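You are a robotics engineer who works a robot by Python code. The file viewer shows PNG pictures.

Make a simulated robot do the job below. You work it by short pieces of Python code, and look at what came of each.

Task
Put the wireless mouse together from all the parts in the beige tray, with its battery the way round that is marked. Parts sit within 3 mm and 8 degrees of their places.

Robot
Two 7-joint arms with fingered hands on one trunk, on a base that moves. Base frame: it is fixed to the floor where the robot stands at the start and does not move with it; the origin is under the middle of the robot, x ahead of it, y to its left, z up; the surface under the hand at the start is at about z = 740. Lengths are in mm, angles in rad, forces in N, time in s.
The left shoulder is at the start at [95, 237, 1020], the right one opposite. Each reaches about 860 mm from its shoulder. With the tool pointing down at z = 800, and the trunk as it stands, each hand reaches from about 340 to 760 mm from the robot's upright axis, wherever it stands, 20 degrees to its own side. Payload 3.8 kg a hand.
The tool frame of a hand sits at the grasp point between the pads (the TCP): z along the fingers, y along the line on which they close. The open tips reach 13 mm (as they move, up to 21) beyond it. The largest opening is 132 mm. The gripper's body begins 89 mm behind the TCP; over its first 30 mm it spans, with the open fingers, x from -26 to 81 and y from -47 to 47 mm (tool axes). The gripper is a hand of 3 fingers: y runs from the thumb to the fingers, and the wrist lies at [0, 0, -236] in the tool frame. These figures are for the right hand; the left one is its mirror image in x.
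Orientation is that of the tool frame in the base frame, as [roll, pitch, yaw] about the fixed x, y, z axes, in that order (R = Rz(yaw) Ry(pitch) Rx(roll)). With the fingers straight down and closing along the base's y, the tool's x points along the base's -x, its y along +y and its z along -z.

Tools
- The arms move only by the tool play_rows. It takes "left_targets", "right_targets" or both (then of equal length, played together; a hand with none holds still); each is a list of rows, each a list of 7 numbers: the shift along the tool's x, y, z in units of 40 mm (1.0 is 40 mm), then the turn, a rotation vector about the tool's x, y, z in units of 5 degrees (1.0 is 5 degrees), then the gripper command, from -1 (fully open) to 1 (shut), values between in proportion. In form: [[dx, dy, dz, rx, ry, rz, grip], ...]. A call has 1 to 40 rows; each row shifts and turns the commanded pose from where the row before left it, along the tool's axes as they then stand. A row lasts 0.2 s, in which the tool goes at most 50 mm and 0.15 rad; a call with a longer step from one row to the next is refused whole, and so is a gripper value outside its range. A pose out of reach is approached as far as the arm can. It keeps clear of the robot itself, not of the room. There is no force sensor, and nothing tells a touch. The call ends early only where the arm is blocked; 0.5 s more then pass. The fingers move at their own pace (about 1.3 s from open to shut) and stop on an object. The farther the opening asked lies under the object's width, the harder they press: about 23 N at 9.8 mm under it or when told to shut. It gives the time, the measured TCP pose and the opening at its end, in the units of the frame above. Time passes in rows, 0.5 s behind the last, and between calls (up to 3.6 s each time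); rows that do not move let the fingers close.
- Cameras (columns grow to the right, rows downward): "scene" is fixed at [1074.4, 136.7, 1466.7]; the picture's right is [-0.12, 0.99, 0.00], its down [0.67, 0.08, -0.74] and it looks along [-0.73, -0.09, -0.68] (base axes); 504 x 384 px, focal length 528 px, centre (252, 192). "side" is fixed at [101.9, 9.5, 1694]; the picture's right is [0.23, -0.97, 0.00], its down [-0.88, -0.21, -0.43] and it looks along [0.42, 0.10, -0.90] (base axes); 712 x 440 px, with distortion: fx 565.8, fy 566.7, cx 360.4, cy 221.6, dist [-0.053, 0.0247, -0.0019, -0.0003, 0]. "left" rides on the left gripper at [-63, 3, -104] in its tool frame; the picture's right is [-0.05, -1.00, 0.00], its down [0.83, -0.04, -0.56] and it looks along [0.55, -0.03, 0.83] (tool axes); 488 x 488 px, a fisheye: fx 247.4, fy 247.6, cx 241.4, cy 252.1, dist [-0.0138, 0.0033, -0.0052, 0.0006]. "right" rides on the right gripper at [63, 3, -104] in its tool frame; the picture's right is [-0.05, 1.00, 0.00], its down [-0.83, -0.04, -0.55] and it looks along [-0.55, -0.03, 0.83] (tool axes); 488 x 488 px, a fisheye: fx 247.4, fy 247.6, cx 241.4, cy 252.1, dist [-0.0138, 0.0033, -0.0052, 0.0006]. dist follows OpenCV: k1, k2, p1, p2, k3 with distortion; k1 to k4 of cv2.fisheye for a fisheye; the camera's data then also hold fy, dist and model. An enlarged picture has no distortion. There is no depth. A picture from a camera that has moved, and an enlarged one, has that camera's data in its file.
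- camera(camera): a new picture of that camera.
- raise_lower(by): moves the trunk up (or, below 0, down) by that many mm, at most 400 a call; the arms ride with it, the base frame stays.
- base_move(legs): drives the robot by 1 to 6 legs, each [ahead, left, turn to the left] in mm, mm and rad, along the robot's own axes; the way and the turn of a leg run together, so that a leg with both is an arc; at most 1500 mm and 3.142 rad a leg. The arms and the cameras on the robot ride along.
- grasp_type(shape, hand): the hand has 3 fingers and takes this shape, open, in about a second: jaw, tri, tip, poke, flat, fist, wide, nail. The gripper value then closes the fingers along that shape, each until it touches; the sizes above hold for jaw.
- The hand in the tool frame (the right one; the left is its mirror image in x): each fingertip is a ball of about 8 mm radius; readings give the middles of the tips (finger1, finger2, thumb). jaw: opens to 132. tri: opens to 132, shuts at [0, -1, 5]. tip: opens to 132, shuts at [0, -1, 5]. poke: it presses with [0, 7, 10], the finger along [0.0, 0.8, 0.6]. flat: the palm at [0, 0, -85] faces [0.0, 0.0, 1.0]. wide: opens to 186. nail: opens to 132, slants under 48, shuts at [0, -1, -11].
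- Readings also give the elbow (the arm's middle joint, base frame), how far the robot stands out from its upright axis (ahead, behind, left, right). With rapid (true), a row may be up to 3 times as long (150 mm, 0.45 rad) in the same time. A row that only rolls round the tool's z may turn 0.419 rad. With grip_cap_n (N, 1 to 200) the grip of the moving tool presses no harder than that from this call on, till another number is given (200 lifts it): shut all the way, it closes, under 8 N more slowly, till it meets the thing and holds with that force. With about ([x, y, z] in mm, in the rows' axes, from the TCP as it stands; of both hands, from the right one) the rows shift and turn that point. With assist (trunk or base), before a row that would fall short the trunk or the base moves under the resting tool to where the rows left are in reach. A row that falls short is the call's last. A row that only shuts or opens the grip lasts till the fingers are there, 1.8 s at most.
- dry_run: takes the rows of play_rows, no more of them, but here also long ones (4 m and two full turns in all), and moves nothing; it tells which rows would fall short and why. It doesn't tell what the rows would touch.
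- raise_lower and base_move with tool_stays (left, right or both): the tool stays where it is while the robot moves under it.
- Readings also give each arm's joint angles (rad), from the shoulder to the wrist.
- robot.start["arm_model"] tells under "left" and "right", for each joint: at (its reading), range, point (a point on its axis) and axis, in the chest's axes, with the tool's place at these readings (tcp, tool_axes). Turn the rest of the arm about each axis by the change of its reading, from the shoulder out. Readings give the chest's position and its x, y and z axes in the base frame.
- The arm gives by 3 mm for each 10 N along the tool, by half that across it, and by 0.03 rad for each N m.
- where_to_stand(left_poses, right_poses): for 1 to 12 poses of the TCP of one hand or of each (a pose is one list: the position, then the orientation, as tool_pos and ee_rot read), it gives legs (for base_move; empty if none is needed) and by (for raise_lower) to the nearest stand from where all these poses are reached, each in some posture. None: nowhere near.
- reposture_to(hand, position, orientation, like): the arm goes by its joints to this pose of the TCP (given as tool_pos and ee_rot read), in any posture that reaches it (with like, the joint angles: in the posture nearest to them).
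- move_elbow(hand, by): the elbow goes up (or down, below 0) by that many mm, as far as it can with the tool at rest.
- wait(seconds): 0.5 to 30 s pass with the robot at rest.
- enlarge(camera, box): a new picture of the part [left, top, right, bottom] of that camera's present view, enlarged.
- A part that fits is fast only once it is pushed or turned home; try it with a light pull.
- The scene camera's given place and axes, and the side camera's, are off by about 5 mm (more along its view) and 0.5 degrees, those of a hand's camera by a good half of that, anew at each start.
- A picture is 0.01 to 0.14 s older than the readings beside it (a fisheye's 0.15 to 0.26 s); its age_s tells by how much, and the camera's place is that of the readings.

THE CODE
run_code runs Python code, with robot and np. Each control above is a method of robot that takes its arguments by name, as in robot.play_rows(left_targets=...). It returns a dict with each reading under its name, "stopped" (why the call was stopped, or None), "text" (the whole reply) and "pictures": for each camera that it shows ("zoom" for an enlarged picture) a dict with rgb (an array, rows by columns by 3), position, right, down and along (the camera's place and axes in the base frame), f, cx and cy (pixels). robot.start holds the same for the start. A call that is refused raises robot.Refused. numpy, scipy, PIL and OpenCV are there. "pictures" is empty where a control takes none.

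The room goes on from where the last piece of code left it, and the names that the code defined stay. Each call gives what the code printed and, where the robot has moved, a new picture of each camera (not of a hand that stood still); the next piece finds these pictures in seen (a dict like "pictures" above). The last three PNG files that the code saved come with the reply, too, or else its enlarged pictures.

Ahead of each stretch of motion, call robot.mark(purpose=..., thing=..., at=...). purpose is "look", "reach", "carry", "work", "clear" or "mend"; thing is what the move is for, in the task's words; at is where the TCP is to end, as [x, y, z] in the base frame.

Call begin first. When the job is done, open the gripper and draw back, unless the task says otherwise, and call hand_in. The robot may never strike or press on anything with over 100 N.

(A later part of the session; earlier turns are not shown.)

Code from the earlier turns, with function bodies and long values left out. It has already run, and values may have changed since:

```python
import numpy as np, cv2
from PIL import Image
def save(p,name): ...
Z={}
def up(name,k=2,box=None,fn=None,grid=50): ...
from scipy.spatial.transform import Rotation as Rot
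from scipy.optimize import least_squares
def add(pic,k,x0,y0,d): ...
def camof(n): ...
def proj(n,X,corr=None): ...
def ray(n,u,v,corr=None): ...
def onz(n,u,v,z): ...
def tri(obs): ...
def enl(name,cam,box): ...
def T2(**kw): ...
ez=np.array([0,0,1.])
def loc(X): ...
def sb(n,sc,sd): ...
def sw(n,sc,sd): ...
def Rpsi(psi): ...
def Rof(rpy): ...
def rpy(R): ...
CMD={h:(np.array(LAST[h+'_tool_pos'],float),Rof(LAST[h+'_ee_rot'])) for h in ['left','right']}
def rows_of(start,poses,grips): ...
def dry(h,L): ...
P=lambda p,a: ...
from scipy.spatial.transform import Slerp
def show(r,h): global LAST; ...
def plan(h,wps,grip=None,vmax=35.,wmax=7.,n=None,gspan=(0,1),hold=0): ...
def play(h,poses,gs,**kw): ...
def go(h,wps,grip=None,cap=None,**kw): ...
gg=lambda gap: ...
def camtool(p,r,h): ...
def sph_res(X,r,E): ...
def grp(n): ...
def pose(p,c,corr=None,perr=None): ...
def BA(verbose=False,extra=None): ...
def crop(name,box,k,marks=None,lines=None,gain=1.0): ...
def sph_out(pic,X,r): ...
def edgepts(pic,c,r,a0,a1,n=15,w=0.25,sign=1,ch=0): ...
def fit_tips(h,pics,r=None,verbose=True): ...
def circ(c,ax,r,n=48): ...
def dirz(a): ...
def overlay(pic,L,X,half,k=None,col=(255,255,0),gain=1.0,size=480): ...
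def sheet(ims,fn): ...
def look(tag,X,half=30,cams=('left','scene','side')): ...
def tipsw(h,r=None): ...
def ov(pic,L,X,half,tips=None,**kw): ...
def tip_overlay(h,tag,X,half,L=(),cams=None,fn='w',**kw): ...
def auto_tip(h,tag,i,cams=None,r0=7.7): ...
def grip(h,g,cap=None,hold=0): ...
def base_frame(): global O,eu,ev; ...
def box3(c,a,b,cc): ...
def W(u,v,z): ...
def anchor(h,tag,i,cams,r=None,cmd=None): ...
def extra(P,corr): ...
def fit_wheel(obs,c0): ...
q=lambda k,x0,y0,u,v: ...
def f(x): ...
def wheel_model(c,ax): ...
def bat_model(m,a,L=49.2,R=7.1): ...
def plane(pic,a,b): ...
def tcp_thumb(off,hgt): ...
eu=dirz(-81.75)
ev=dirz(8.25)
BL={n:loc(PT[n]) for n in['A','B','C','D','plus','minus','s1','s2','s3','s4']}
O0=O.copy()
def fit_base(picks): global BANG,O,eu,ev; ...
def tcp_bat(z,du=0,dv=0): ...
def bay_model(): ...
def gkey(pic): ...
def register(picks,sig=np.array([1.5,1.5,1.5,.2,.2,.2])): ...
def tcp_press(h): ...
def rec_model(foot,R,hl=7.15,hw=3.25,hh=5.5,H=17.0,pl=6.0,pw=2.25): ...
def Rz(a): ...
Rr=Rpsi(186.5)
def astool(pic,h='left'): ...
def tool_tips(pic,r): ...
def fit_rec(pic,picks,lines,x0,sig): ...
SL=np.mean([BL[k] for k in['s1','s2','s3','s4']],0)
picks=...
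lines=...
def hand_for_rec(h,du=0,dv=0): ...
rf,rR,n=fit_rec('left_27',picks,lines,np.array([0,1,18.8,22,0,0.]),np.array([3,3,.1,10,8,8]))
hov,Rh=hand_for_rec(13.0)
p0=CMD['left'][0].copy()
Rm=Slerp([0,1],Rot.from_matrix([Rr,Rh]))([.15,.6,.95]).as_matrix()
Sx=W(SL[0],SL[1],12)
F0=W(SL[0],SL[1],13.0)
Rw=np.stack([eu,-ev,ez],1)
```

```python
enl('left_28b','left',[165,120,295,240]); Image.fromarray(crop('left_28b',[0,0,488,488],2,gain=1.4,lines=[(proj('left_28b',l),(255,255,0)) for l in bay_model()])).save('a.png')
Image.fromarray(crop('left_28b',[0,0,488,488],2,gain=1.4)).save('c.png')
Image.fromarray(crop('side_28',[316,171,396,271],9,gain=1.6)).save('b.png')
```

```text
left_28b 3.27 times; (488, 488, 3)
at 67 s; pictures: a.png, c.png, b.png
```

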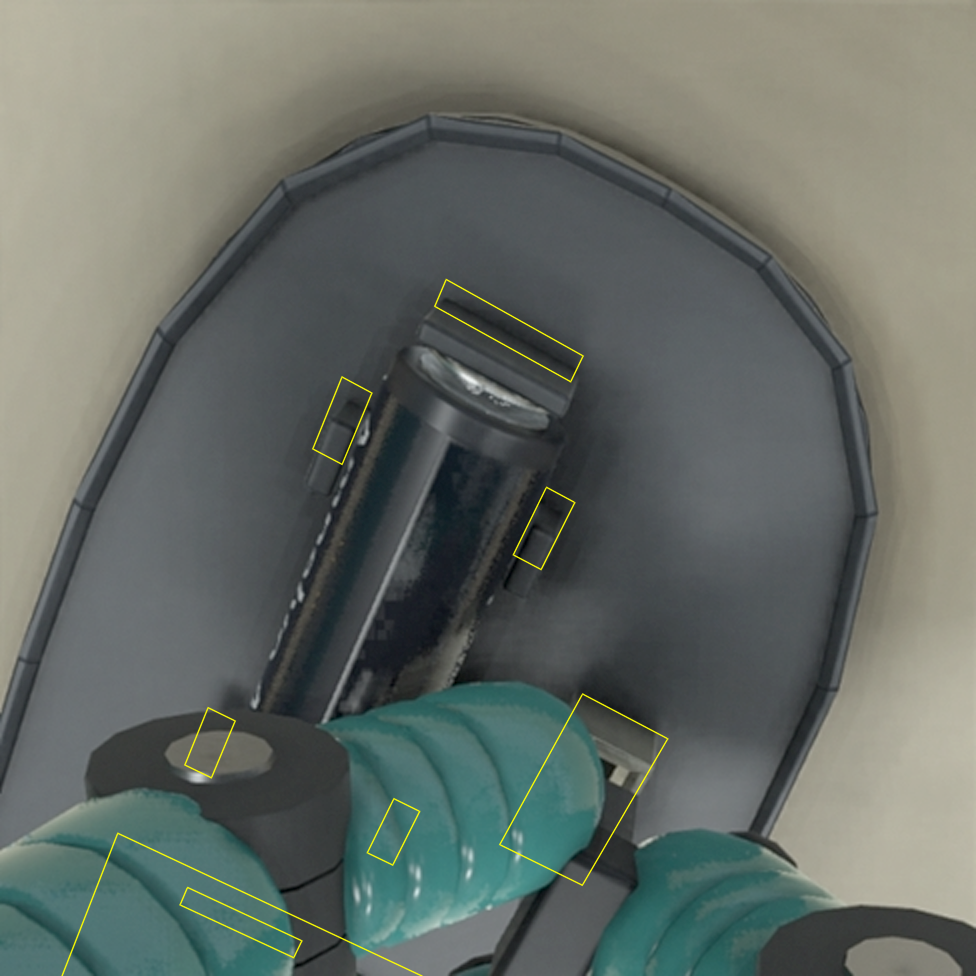

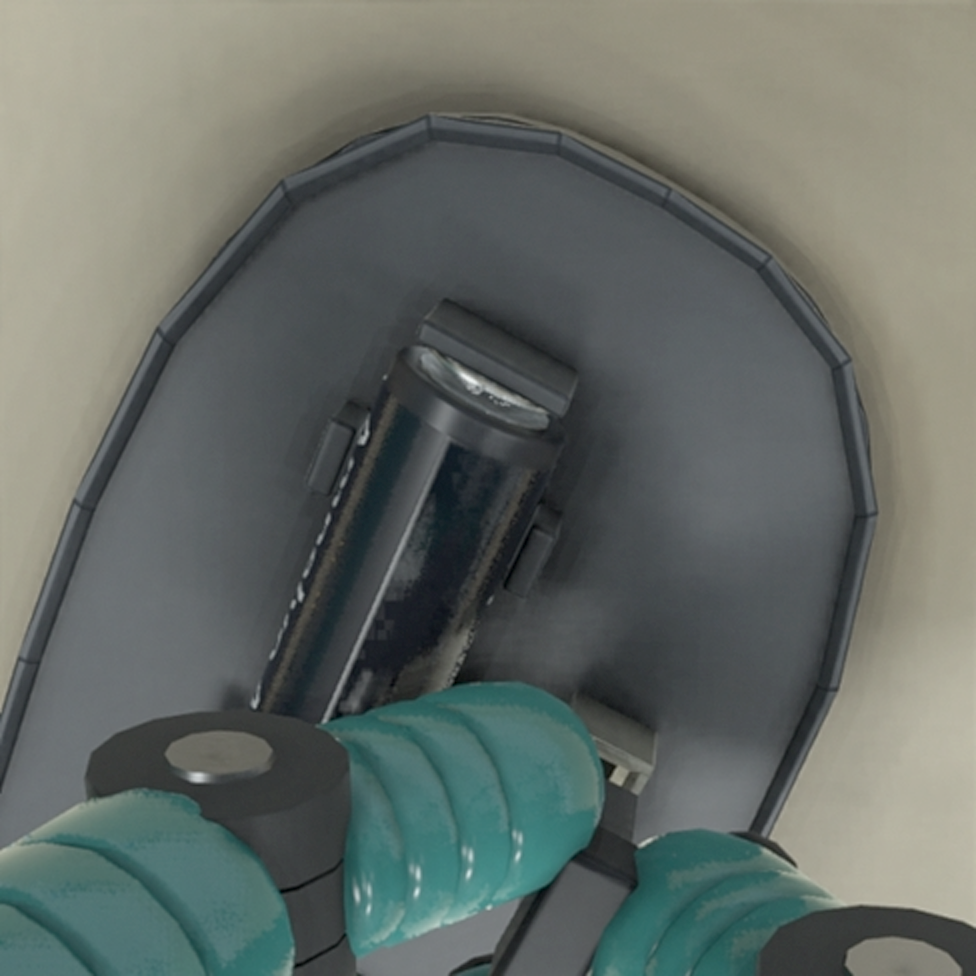

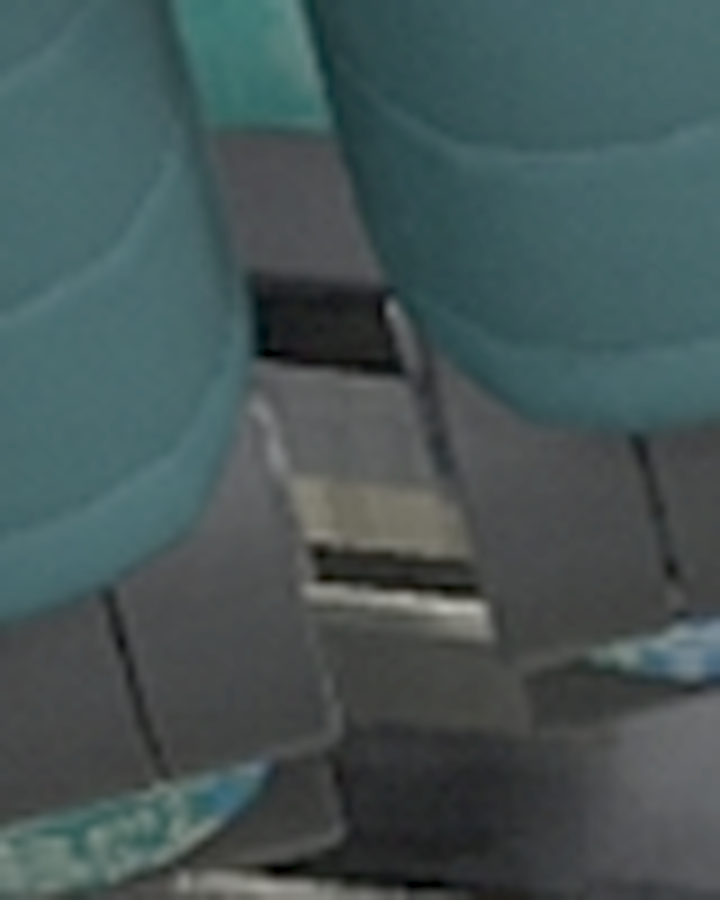

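```python
def locray(pic,uv,o,a):
    p,d=ray(pic,*uv); M=np.stack([dirz(a-90),dirz(a),ez],1); return M.T@(p-o),M.T@d
def tri_loc(rs):
    A=np.zeros((3,3));b=np.zeros(3)
    for o,d in rs: P=np.eye(3)-np.outer(d,d);A+=P;b+=P@o
    X=np.linalg.solve(A,b); return X,[round(float(np.linalg.norm(np.cross(X-o,d))),2) for o,d in rs]
O16=np.array([483.88,219.03,752.25])
v5={0:(9,373),1:(21,238),2:(83,109),3:(241,30),4:(484,34),5:(743,103),-1:(15,497),-2:(61,635),-3:(183,775),-4:(365,890)}
v19={0:(560,21),1:(657,33),2:(753,77),3:(821,180),4:(842,327),5:(830,467),-1:(457,27),-2:(354,65),-3:(261,169),-4:(213,322)}
for k in v5:
    X,e=tri_loc([locray('left_5b',np.array(v5[k])/2,O0,8.25),locray('left_19',np.array(v19[k])/2,O16,6.4516)]); BL['r%d'%k]=X; print(k,X,e)
register([('left_28b',2,0,0,{'r0':(670,188),'r1':(769,255),'r2':(851,361),'r3':(878,514),'r4':(839,688),'r-1':(561,131),'r-2':(430,115),'r-3':(281,182),'r-4':(158,328)}),
          ('left_28',2,0,0,{'s1':(623,415),(-49.97,11.65,0):(484,281),(-49.97,19.75,0):(627,350)})],sig=np.array([2,2,2,.3,.3,.3]))
def fit_rec_w(picks,lines,x0,sig):
    def PP(x): return W(*x[:3]),np.stack([eu,ev,ez],1)@Rot.from_euler('zxy',x[3:],degrees=True).as_matrix()
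    def f(x):
        F,R=PP(x); r=[(proj(pic,F+R@np.array(L))-uv)/w for pic,L,uv,w in picks]
        for pic,L1,L2,uv,w in lines:
            a,b=proj(pic,F+R@np.array(L1)),proj(pic,F+R@np.array(L2)); d=(b-a)/np.linalg.norm(b-a); e=uv-a; r.append([(d[0]*e[1]-d[1]*e[0])/w])
        return np.concatenate(r+[(x-x0)/sig])
    s=least_squares(f,x0); print('foot - slot',s.x[:3]-[SL[0],SL[1],0],'yaw,about u,about v',s.x[3:],'sd',np.sqrt(np.diag(np.linalg.inv(s.jac.T@s.jac))),'\nres',s.fun.round(1)); return PP(s.x)
L_=lambda u,v:q(2,0,0,u,v); S_=lambda u,v:q(6,172,112,u,v); D_=lambda u,v:q(9,316,171,u,v)
picks=[('left_28',(-6,2.25,0),L_(594,464),1),('left_28',(6.7,-2.7,16.8),L_(327,815),2),('left_28',(6.7,2.7,16.8),L_(443,867),2),('left_28',(-6.7,2.8,16.6),L_(592,624),3),('scene_28',(6,2.25,0),S_(405,471),.7)]
lines=[('left_28',(-6,2.25,0),(-6,-2.25,0),L_(533,434),1),('left_28',(-6,2.25,0),(-6,2.25,11),L_(585,548),1),('left_28',(-6.9,3,11.1),(-6.9,-3,11.1),L_(525,520),1.5),
 ('scene_28',(-7,-2.8,16.8),(7,-2.8,16.8),S_(480,155),.6),('scene_28',(-7,-2.8,16.8),(7,-2.8,16.8),S_(690,162),.6),('scene_28',(-6.9,-3,16.7),(-6.9,3,16.7),S_(720,190),.7),('scene_28',(-7,2.9,11.1),(7,2.9,11.1),S_(460,337),.7),
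 ('side_28',(-6,-2.25,0),(6,-2.25,0),D_(380,481),.5),('side_28',(-7,2.8,16.8),(7,2.8,16.8),D_(270,130),.6),('side_28',(-7,-2.9,11.1),(7,-2.9,11.1),D_(330,367),.6)]
F,R=fit_rec_w(picks,lines,np.array([SL[0],SL[1],13,0,0,0]),np.array([5,5,3,10,10,10]))
sheet([overlay(c+'_28',rec_model(F,R,7,3,6)+bay_model()[-2:-1],Sx+[0,0,3],16,gain=1.5) for c in['left','scene','side']],'w')
```

```text
0 [-88.52   0.26   1.89] [0.14, 0.14]
1 [-87.89   9.09   1.78] [0.04, 0.04]
2 [-84.45  18.28   1.78] [0.01, 0.01]
3 [-75.51  26.24   1.83] [0.09, 0.09]
4 [-61.29  31.22   1.94] [0.02, 0.02]
5 [-45.58  33.15   1.52] [0.04, 0.04]
-1 [-87.91  -8.48   1.66] [0.09, 0.09]
-2 [-84.55 -17.46   1.81] [0.05, 0.05]
-3 [-75.56 -25.76   1.49] [0.01, 0.01]
-4 [-61.35 -30.76   1.55] [0.11, 0.11]
reg [ 1.28 -2.04 -0.92  0.08 -0.11  0.23] res [ 0.4 -1.2  1.2  0.   0.6 -1.3 -0.2 -0.6 -1.   2.1 -0.   1.4  0.   0.8  0.2 -0.6 -0.3  1.4  0.1 -0.6 -1.6 -2.4  0.9  1.7]
foot - slot [-1.79  0.49 14.48] yaw,about u,about v [-1.21  0.48 -0.03] sd [0.09 0.09 0.1  0.56 0.46 0.47] 
res [-0.3 -0.3 -0.9 -0.4 -1.4  0.7  0.3 -0.2 -1.5  0.8 -1.1 -0.9 -0.3  0.8  0.4  0.7 -0.9  0.6  1.4  2.1 -0.4  0.1  0.5 -0.1  0.  -0. ]
at 67 s; pictures: w.png
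```

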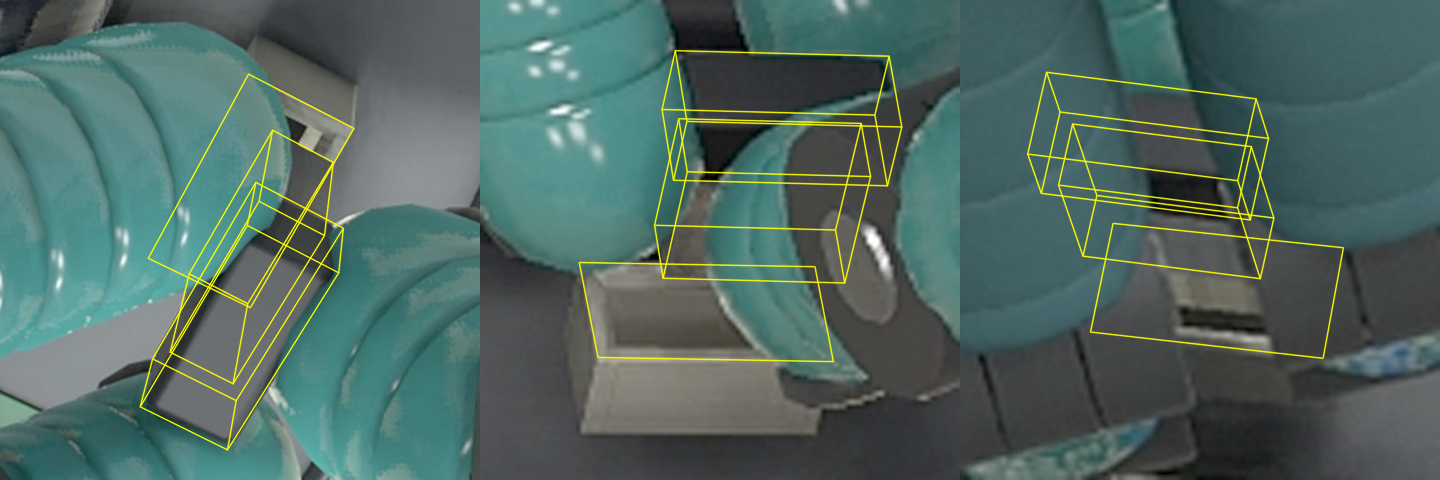

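```python
def turn_about(pose_,pt,Rw_):
    p,R=pose_; return pt+Rw_@(p-pt),Rw_@R
p,Rh=turn_about(CMD['left'],F,Rz(1.0)); d=1.8*eu-0.5*ev
r=go('left',[(p+d+[0,0,-2.5],Rh),(p+d+[0,0,-5.7],Rh)],vmax=2,hold=2)
look('29',Sx,22)
F1=W(SL[0],SL[1],8.8)
sheet([overlay(c+'_29',rec_model(F1,Rw,7,3,6)+bay_model()[-2:-1],Sx,16,gain=1.5) for c in['left','scene','side']],'w')
Image.fromarray(crop('left_29',[160,120,380,340],4,gain=1.5)).save('a.png')
Image.fromarray(np.concatenate([crop('scene_29',[192,142,292,242],9,gain=1.4),crop('side_29',[316,171,396,271],9,gain=1.6)],1)).save('b.png')
```

```text
t 68.4 stopped None pos [502.5, 262.4, 778.1] cmd [501.67 262.62 778.06] rot err(deg) [ 0.21 -0.15 -0.3 ] gap 0.1 tip
 tips [[-12.3, 8.9, 6.2], [11.7, 7.3, 5.2], [0.7, -7.3, 3.7]] q [1.585, 1.312, -0.956, 1.838, -1.548, 1.635, 1.445] chest [50.8, -0.2, 1025.5] base [-3.5, -2.9, 0.001]
at 68 s; pictures: scene, left, side, w.png, a.png, b.png
```

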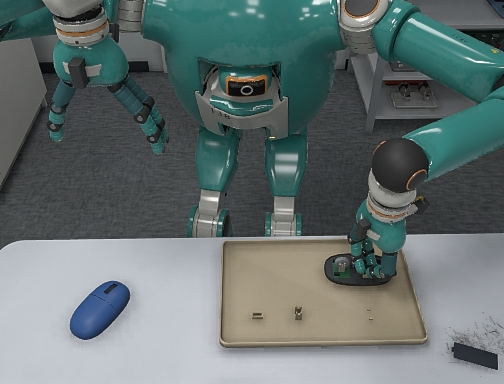

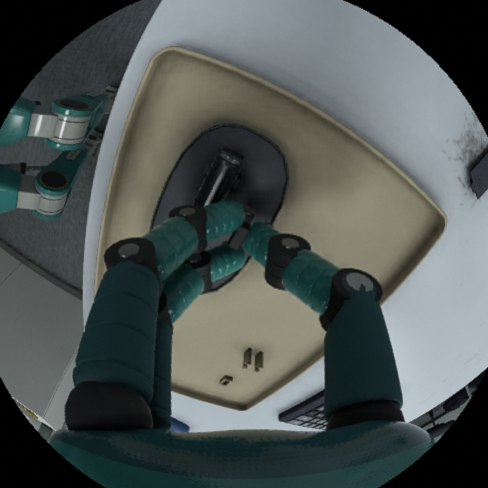

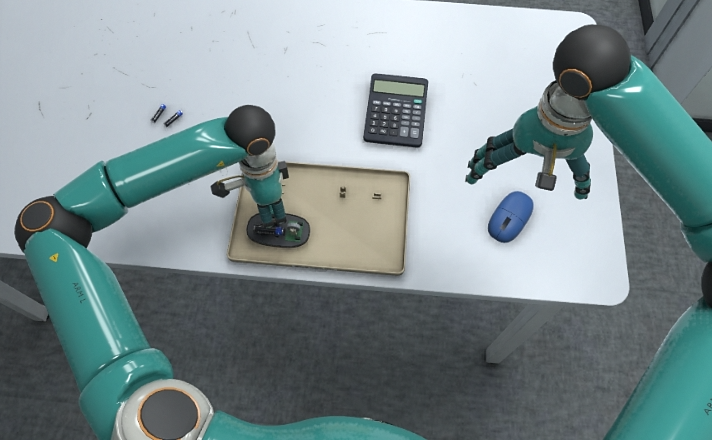

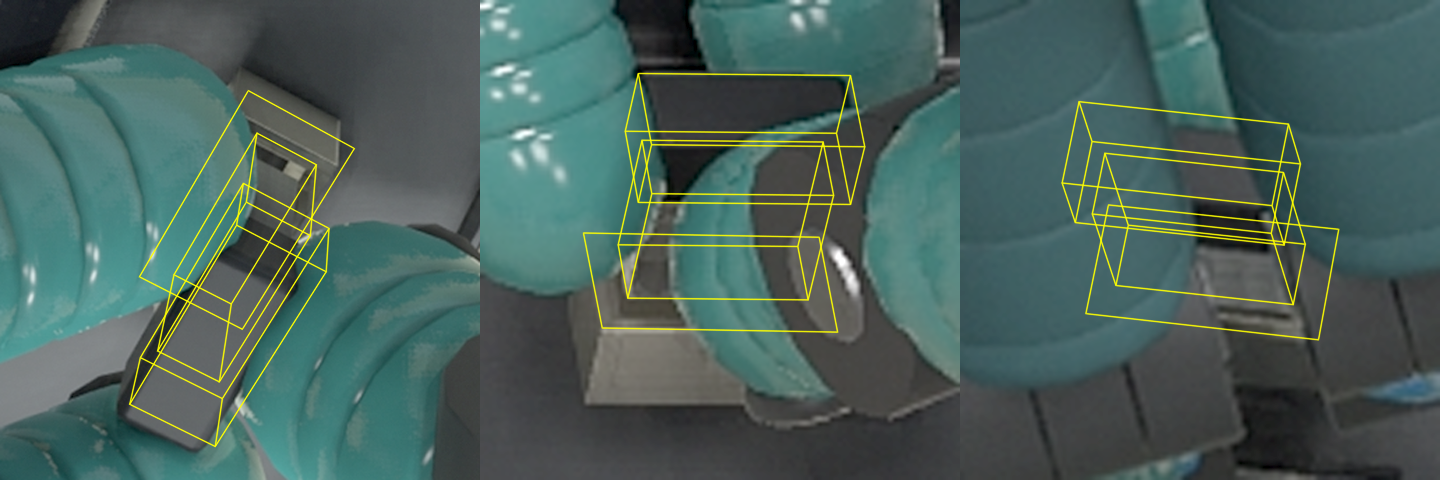

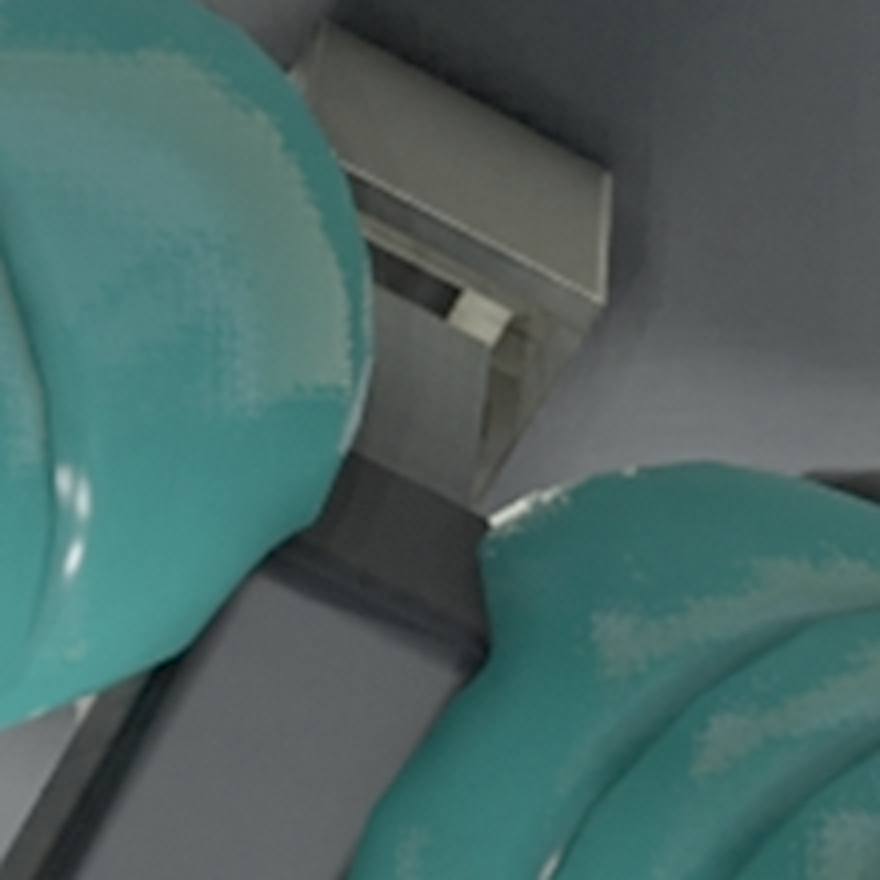

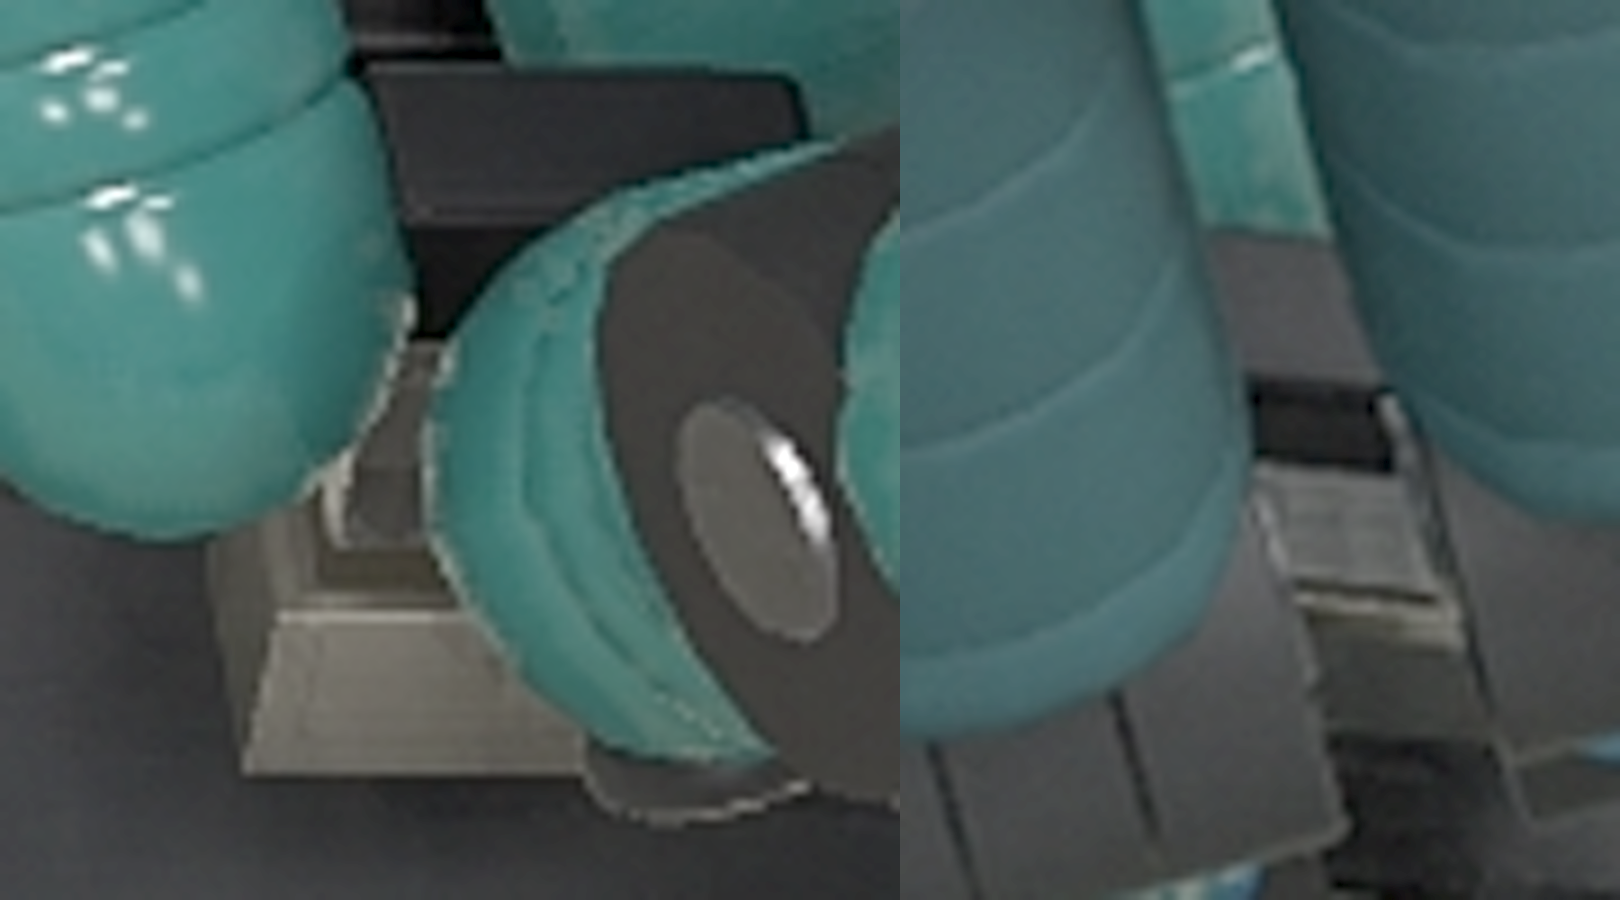

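```python
p0=CMD['left'][0].copy()
r=go('left',[(p0+0.25*ev+[0,0,-5.2],Rh)],vmax=1.6,hold=2)
look('30',Sx,22)
F1=W(SL[0],SL[1],3.6)
sheet([overlay(c+'_30',rec_model(F1,Rw,7,3,6)+bay_model()[-2:-1],Sx,20,gain=1.5) for c in['left','scene','side']],'w')
sheet([overlay(c+'_30',[],Sx,20,gain=1.5) for c in['left','scene','side']],'w2')
```

```text
t 70.1 stopped None pos [501.9, 263.2, 774.3] cmd [501.92 262.65 772.86] rot err(deg) [ 0.07 -0.03 -0.01] gap 0.1 tip
 tips [[-12.3, 8.9, 6.2], [11.7, 7.3, 5.2], [0.7, -7.3, 3.7]] q [1.578, 1.311, -0.96, 1.836, -1.555, 1.628, 1.443] chest [50.8, -0.2, 1025.5] base [-3.5, -2.9, 0.001]
at 70 s; pictures: scene, left, side, w.png, w2.png
```

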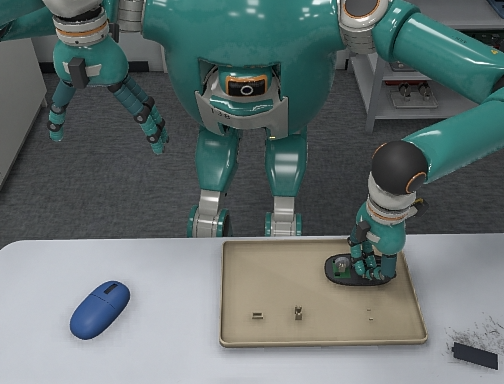

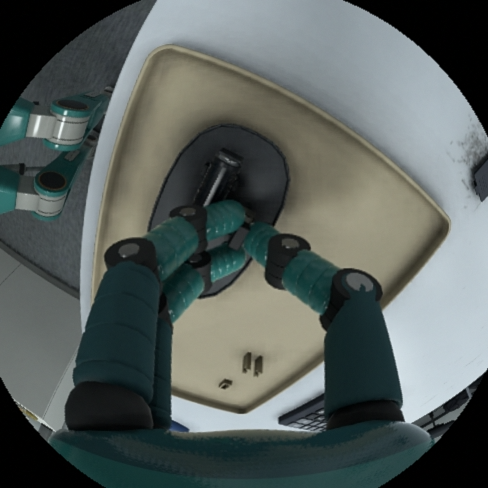

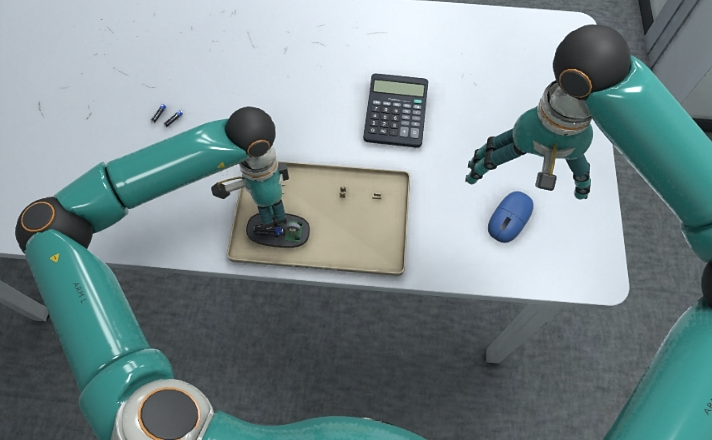

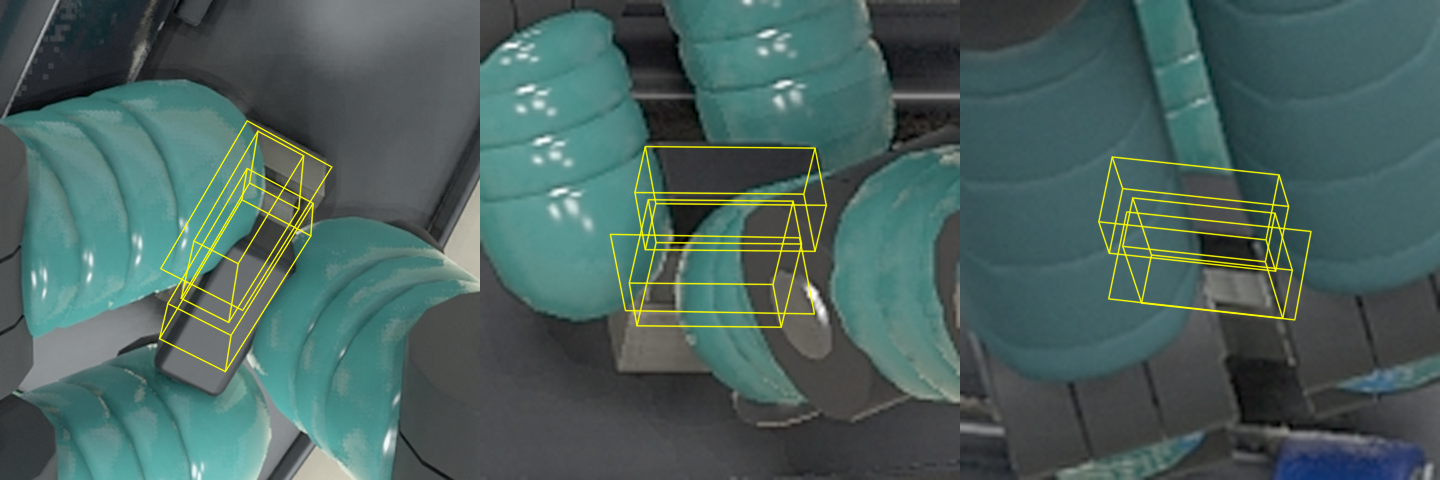

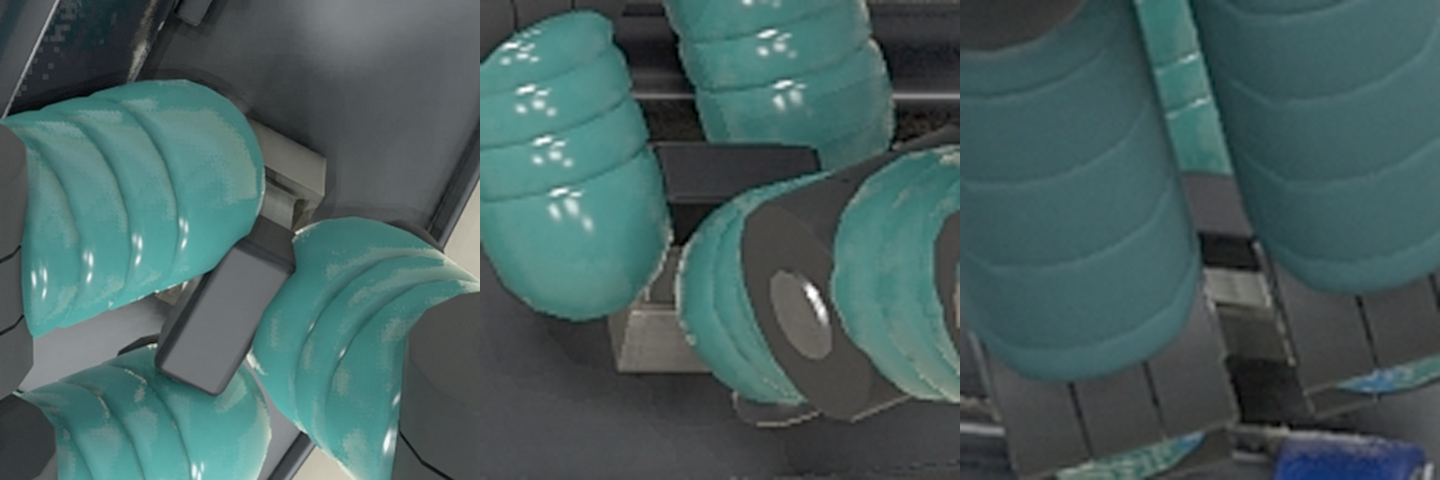

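```python
p0=CMD['left'][0].copy(); ty=Rh[:,1]
# world offset of the true hand from its command, as seen at the hover
err=W(SL[0]-1.79,SL[1]+.49,14.48)-W(SL[0],SL[1],13.0); print(err)
THp=np.array([0,-22.5,4.3])
def tcp_thp(h): return W(SL[0],SL[1],h)-err-Rh@THp
robot.mark(purpose='work',thing='receiver',at=tcp_thp(22).tolist())
up1=tcp_thp(32.5); print(p0,up1)
poses=[(p0+[0,0,.6],Rh),(p0+[0,0,.8]-0.7*ty,Rh),(p0+[0,0,1]-1.2*ty,Rh),(p0+[0,0,1.2]-1.2*ty,Rh),(p0+[0,0,3.5]-1.2*ty,Rh),(p0+[0,0,7.5]-1*ty,Rh),(p0+[0,0,12],Rh)]
gs=[gg(2),gg(6.5),gg(6.5),gg(6.5),gg(8),gg(12),gg(18)]
pa=poses[-1][0]
for s,g in zip([.12,.35,.62,.86,1,1,1,1],[24,28,28,28,28,28,28,28]):
    pp=pa+(up1-pa)*s; pp[2]=up1[2]; poses.append((pp,Rh)); gs.append(gg(g))
r=play('left',poses,gs)
look('31',Sx+[0,0,8],26)
sheet([overlay(c+'_31',rec_model(W(SL[0],SL[1],4),Rw,7,3,6)+bay_model()[-2:-1],Sx+[0,0,8],24,gain=1.5) for c in['left','scene','side']],'w')
sheet([overlay(c+'_31',[],Sx+[0,0,8],24,gain=1.5) for c in['left','scene','side']],'w2')
```

```text
[0.29 1.83 1.48]
[501.92 262.65 772.86] [479.43 249.68 789.17]
t 73.9 stopped None pos [478.4, 250.5, 790.6] cmd [479.43 249.68 789.17] rot err(deg) [ 0.1  -0.08 -0.35] gap 26.0 tip
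 tips [[-11.7, 22.1, 7.4], [11.8, 21.7, 4.1], [-0.1, -23.2, 5.3]] q [1.587, 1.335, -0.935, 1.939, -1.522, 1.649, 1.529] chest [50.8, -0.2, 1025.5] base [-3.5, -2.9, 0.001]
at 74 s; pictures: scene, left, side, w.png, w2.png
```

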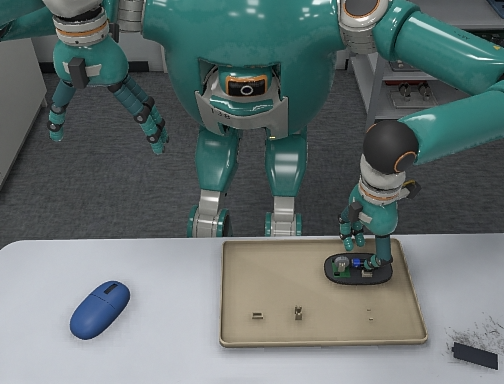

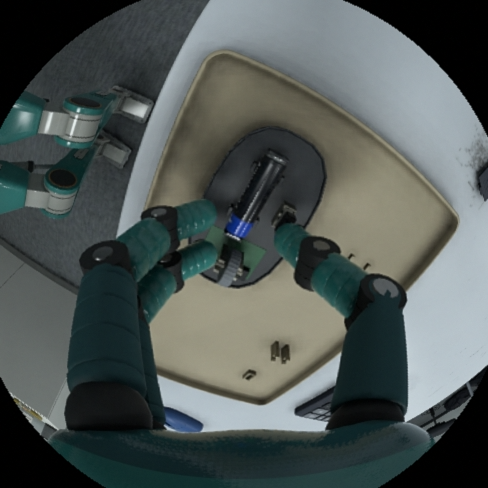

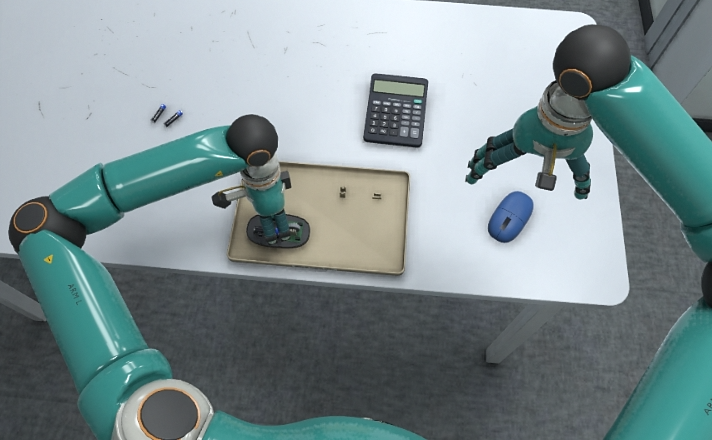

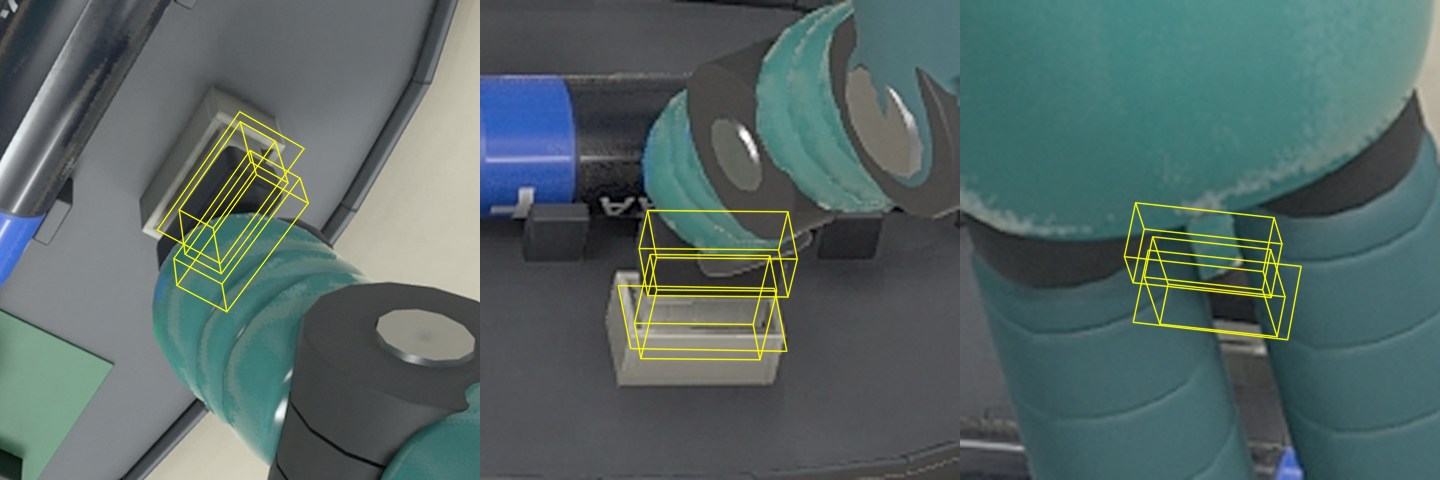

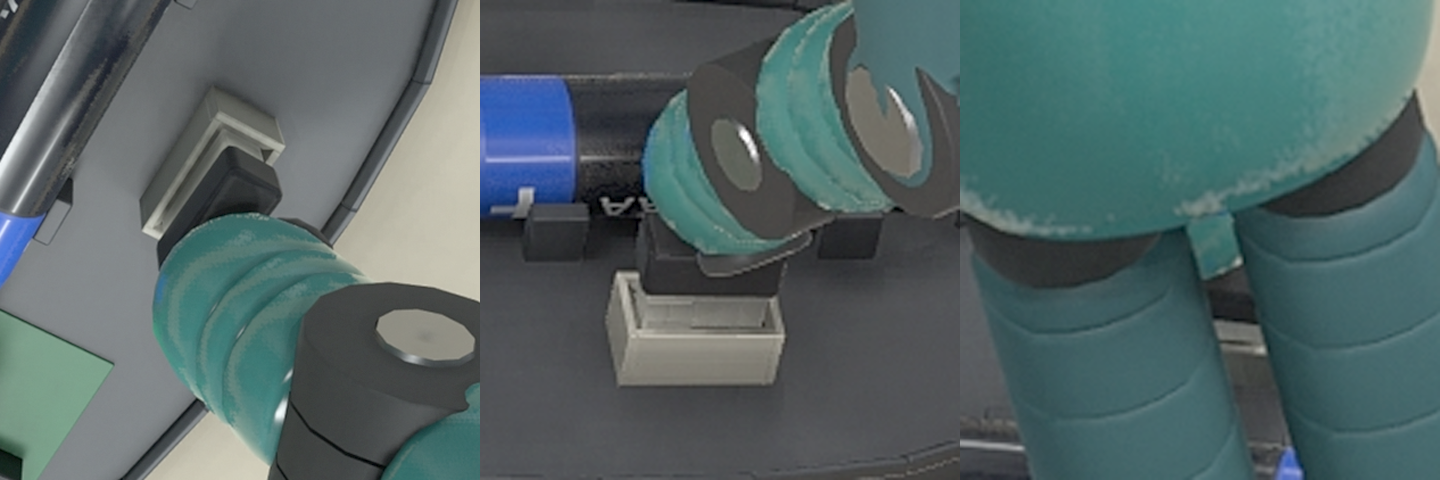

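```python
enl('scene_31b','scene',[316,237,400,301]); up('scene_31b',3,[20,80,480,330],grid=20)
Image.fromarray(crop('left_31',[0,0,488,488],2,gain=1.5)).save('a.png')
```

```text
scene_31b 6.00 times; (384, 504, 3)
at 74 s; pictures: scene_31b_up.png, a.png
```

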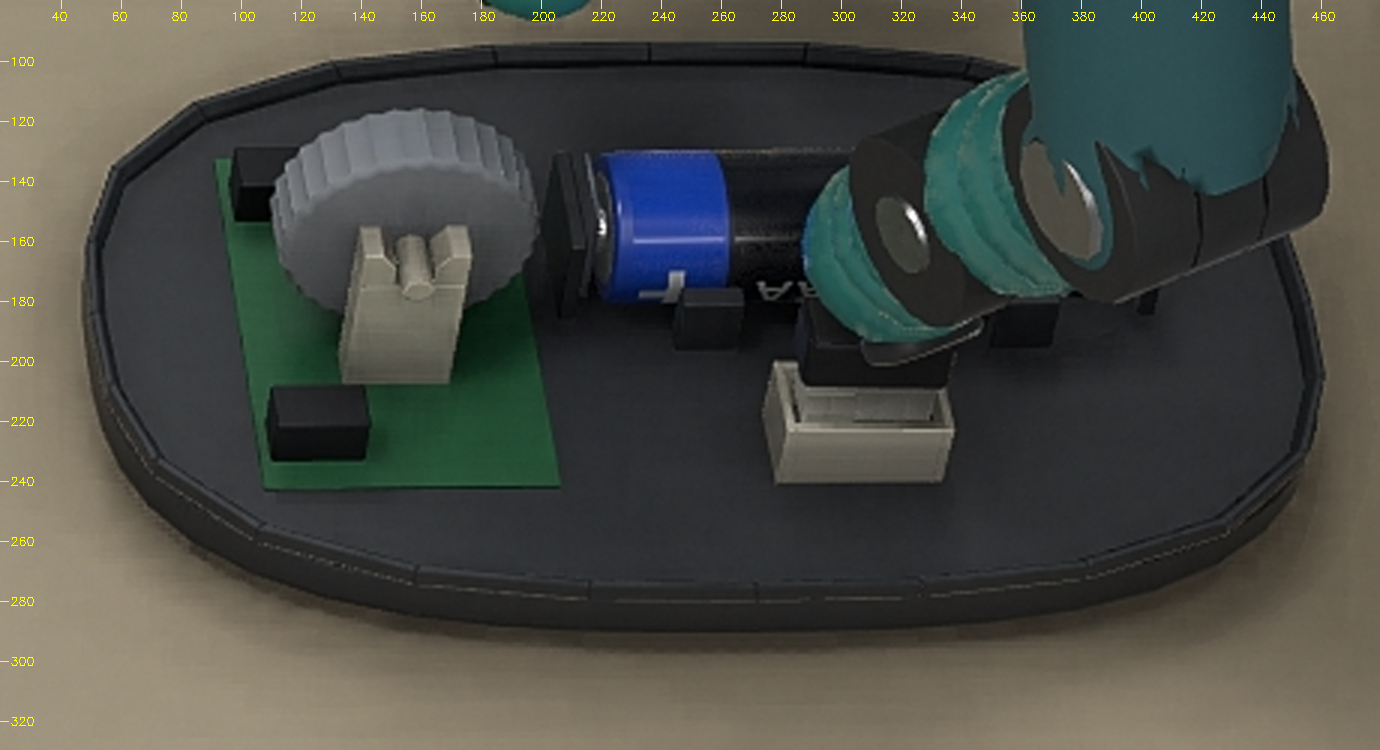

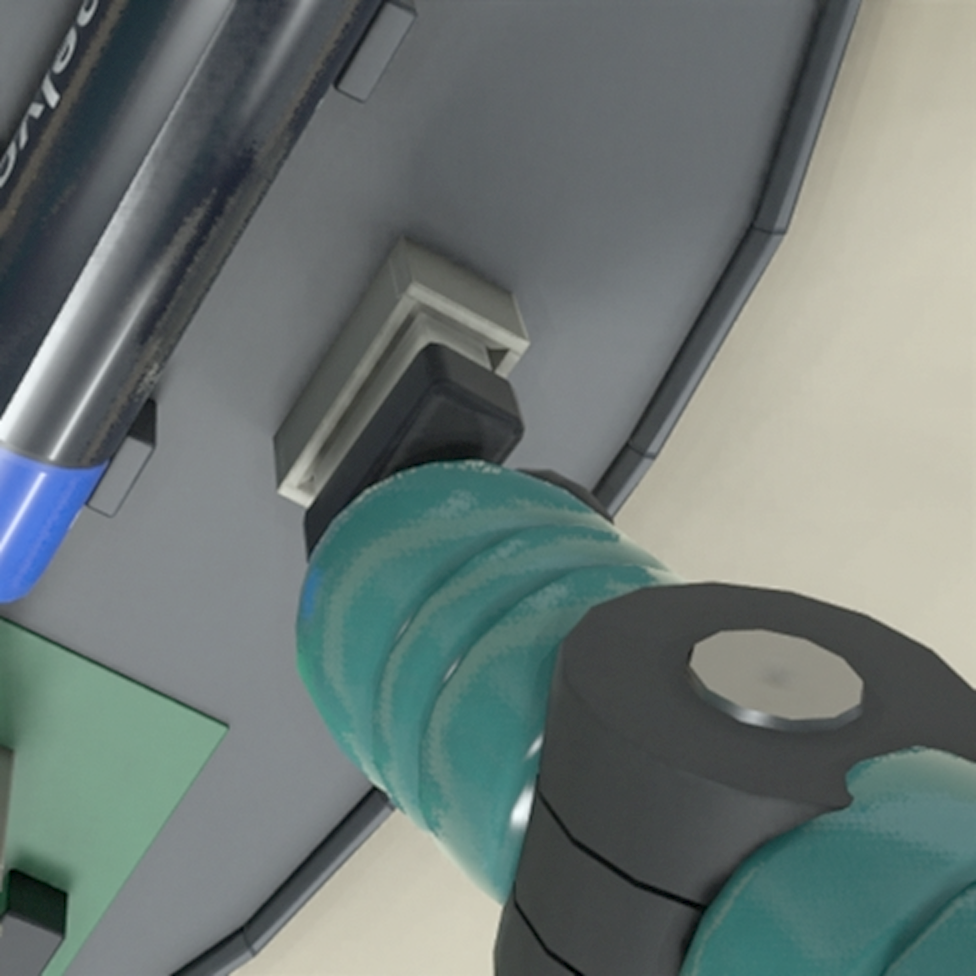

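```python
fit_base([('scene_31b',3,20,80,dict(A=(560,486),B=(264,489),C=(215,159),s1=(954,430),s2=(786,430),s3=(774,362)))])
register([('left_31',2,0,0,dict(s1=(529,344),s4=(410,284),s3=(278,490),A=(229,727),r4=(784,233),r5=(654,459)))],sig=np.array([2,2,2,.3,.3,.3]))
S2=lambda u,v:q(3,20,80,u,v)
picks=[('scene_31b',(6.8,2.9,11.2),S2(803,385),1),('scene_31b',(-6.8,2.9,11.2),S2(946,385),1),('left_31',(-6.8,-2.8,11.2),L_(428,345),2),('left_31',(-6.7,2.8,16.7),L_(522,432),3),('left_31',(6.8,-2.9,11.2),L_(305,515),3)]
lines=[('left_31',(-6,-2.25,0),(-6,-2.25,11),L_(421,330),2)]
F,R=fit_rec_w(picks,lines,np.array([SL[0],SL[1],2,0,0,0]),np.array([.4,.4,3,2,5,3]))
Rw=np.stack([eu,-ev,ez],1)
n=astool('left_31'); 
# thumb: tool-frame place carried through the registered hand camera
ot,Mt=pose(Z[n],'tool'); ow,Mw=pose(Z['left_31'],'left'); t2w=lambda X: ow+Mw@Mt.T@(np.asarray(X,float)-ot)
print('thumb',loc(t2w([0,-22.3,4.3]))-[SL[0],SL[1],0],'head top',loc(F+R[:,2]*17)-[SL[0],SL[1],0])
sheet([overlay(c+'_31',rec_model(F,R,7,3,6)+[circ(t2w([0,-22.3,4.3]),t2w([0,-22.3,4.3])-pose(Z[c+'_31'],c)[0],8)],Sx+[0,0,8],24,gain=1.5) for c in['left','scene']],'w')
```

```text
base [486.6  219.23 752.25] 7.304307998863326 moved [-0.11  5.61  0.  ] res 0.58
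reg [ 0.77 -0.53 -0.38  0.13 -0.2   0.4 ] res [-0.5 -0.4  2.  -1.7 -1.8  2.  -0.1 -0.3 -0.6  2.5  1.  -2.1]
foot - slot [-0.07 -0.1   1.78] yaw,about u,about v [-0.98 -0.24  1.13] sd [0.26 0.33 0.25 0.96 1.57 1.18] 
res [-0.5  0.2  0.6  0.   0.1 -0.5 -0.4 -0.4 -0.6  1.6  0.5 -0.2 -0.3 -0.1 -0.5 -0.   0.4]
thumb [-0.18  0.77 32.88] head top [ 0.27 -0.03 18.78]
at 74 s; pictures: w.png
```

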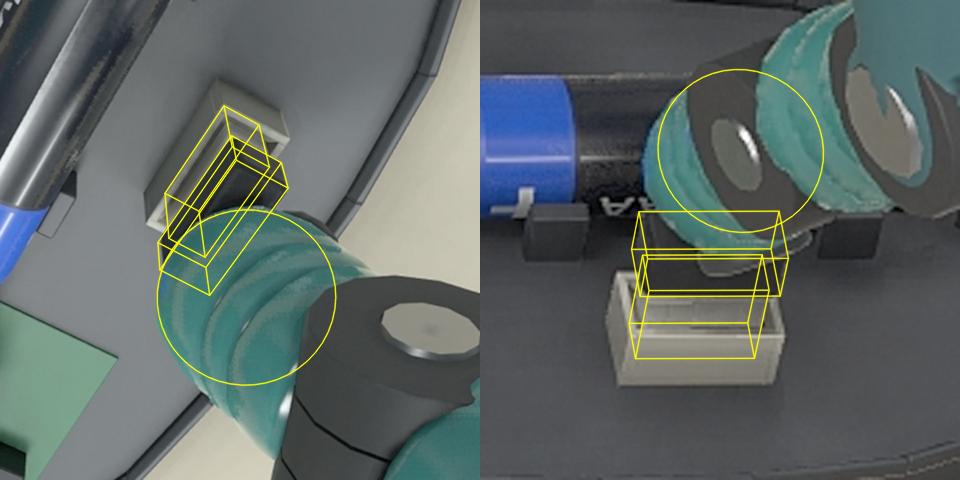

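```python
p0=CMD['left'][0].copy(); d=-1.1*ev-0.6*eu
r=go('left',[(p0+d+[0,0,-3],Rh),(p0+d+[0,0,-11],Rh)],vmax=2.2,hold=2)
look('32',Sx+[0,0,4],26)
sheet([overlay(c+'_32',rec_model(W(SL[0],SL[1],0),Rw,7,3,6)+bay_model()[-2:-1],Sx+[0,0,4],24,gain=1.5) for c in['left','scene','side']],'w')
sheet([overlay(c+'_32',[],Sx+[0,0,4],24,gain=1.5) for c in['left','scene','side']],'w2')
```

```text
t 76.2 stopped None pos [479.2, 251.9, 785.0] cmd [478.26 250.13 778.17] rot err(deg) [ 0.3  -0.83 -0.02] gap 26.9 tip
 tips [[-11.7, 22.1, 7.4], [11.8, 21.7, 4.1], [-0.3, -21.9, 4.1]] q [1.574, 1.337, -0.939, 1.948, -1.545, 1.635, 1.532] chest [49.2, -0.1, 1026.9] base [-3.5, -2.9, 0.001]
at 76 s; pictures: scene, left, side, w.png, w2.png
```

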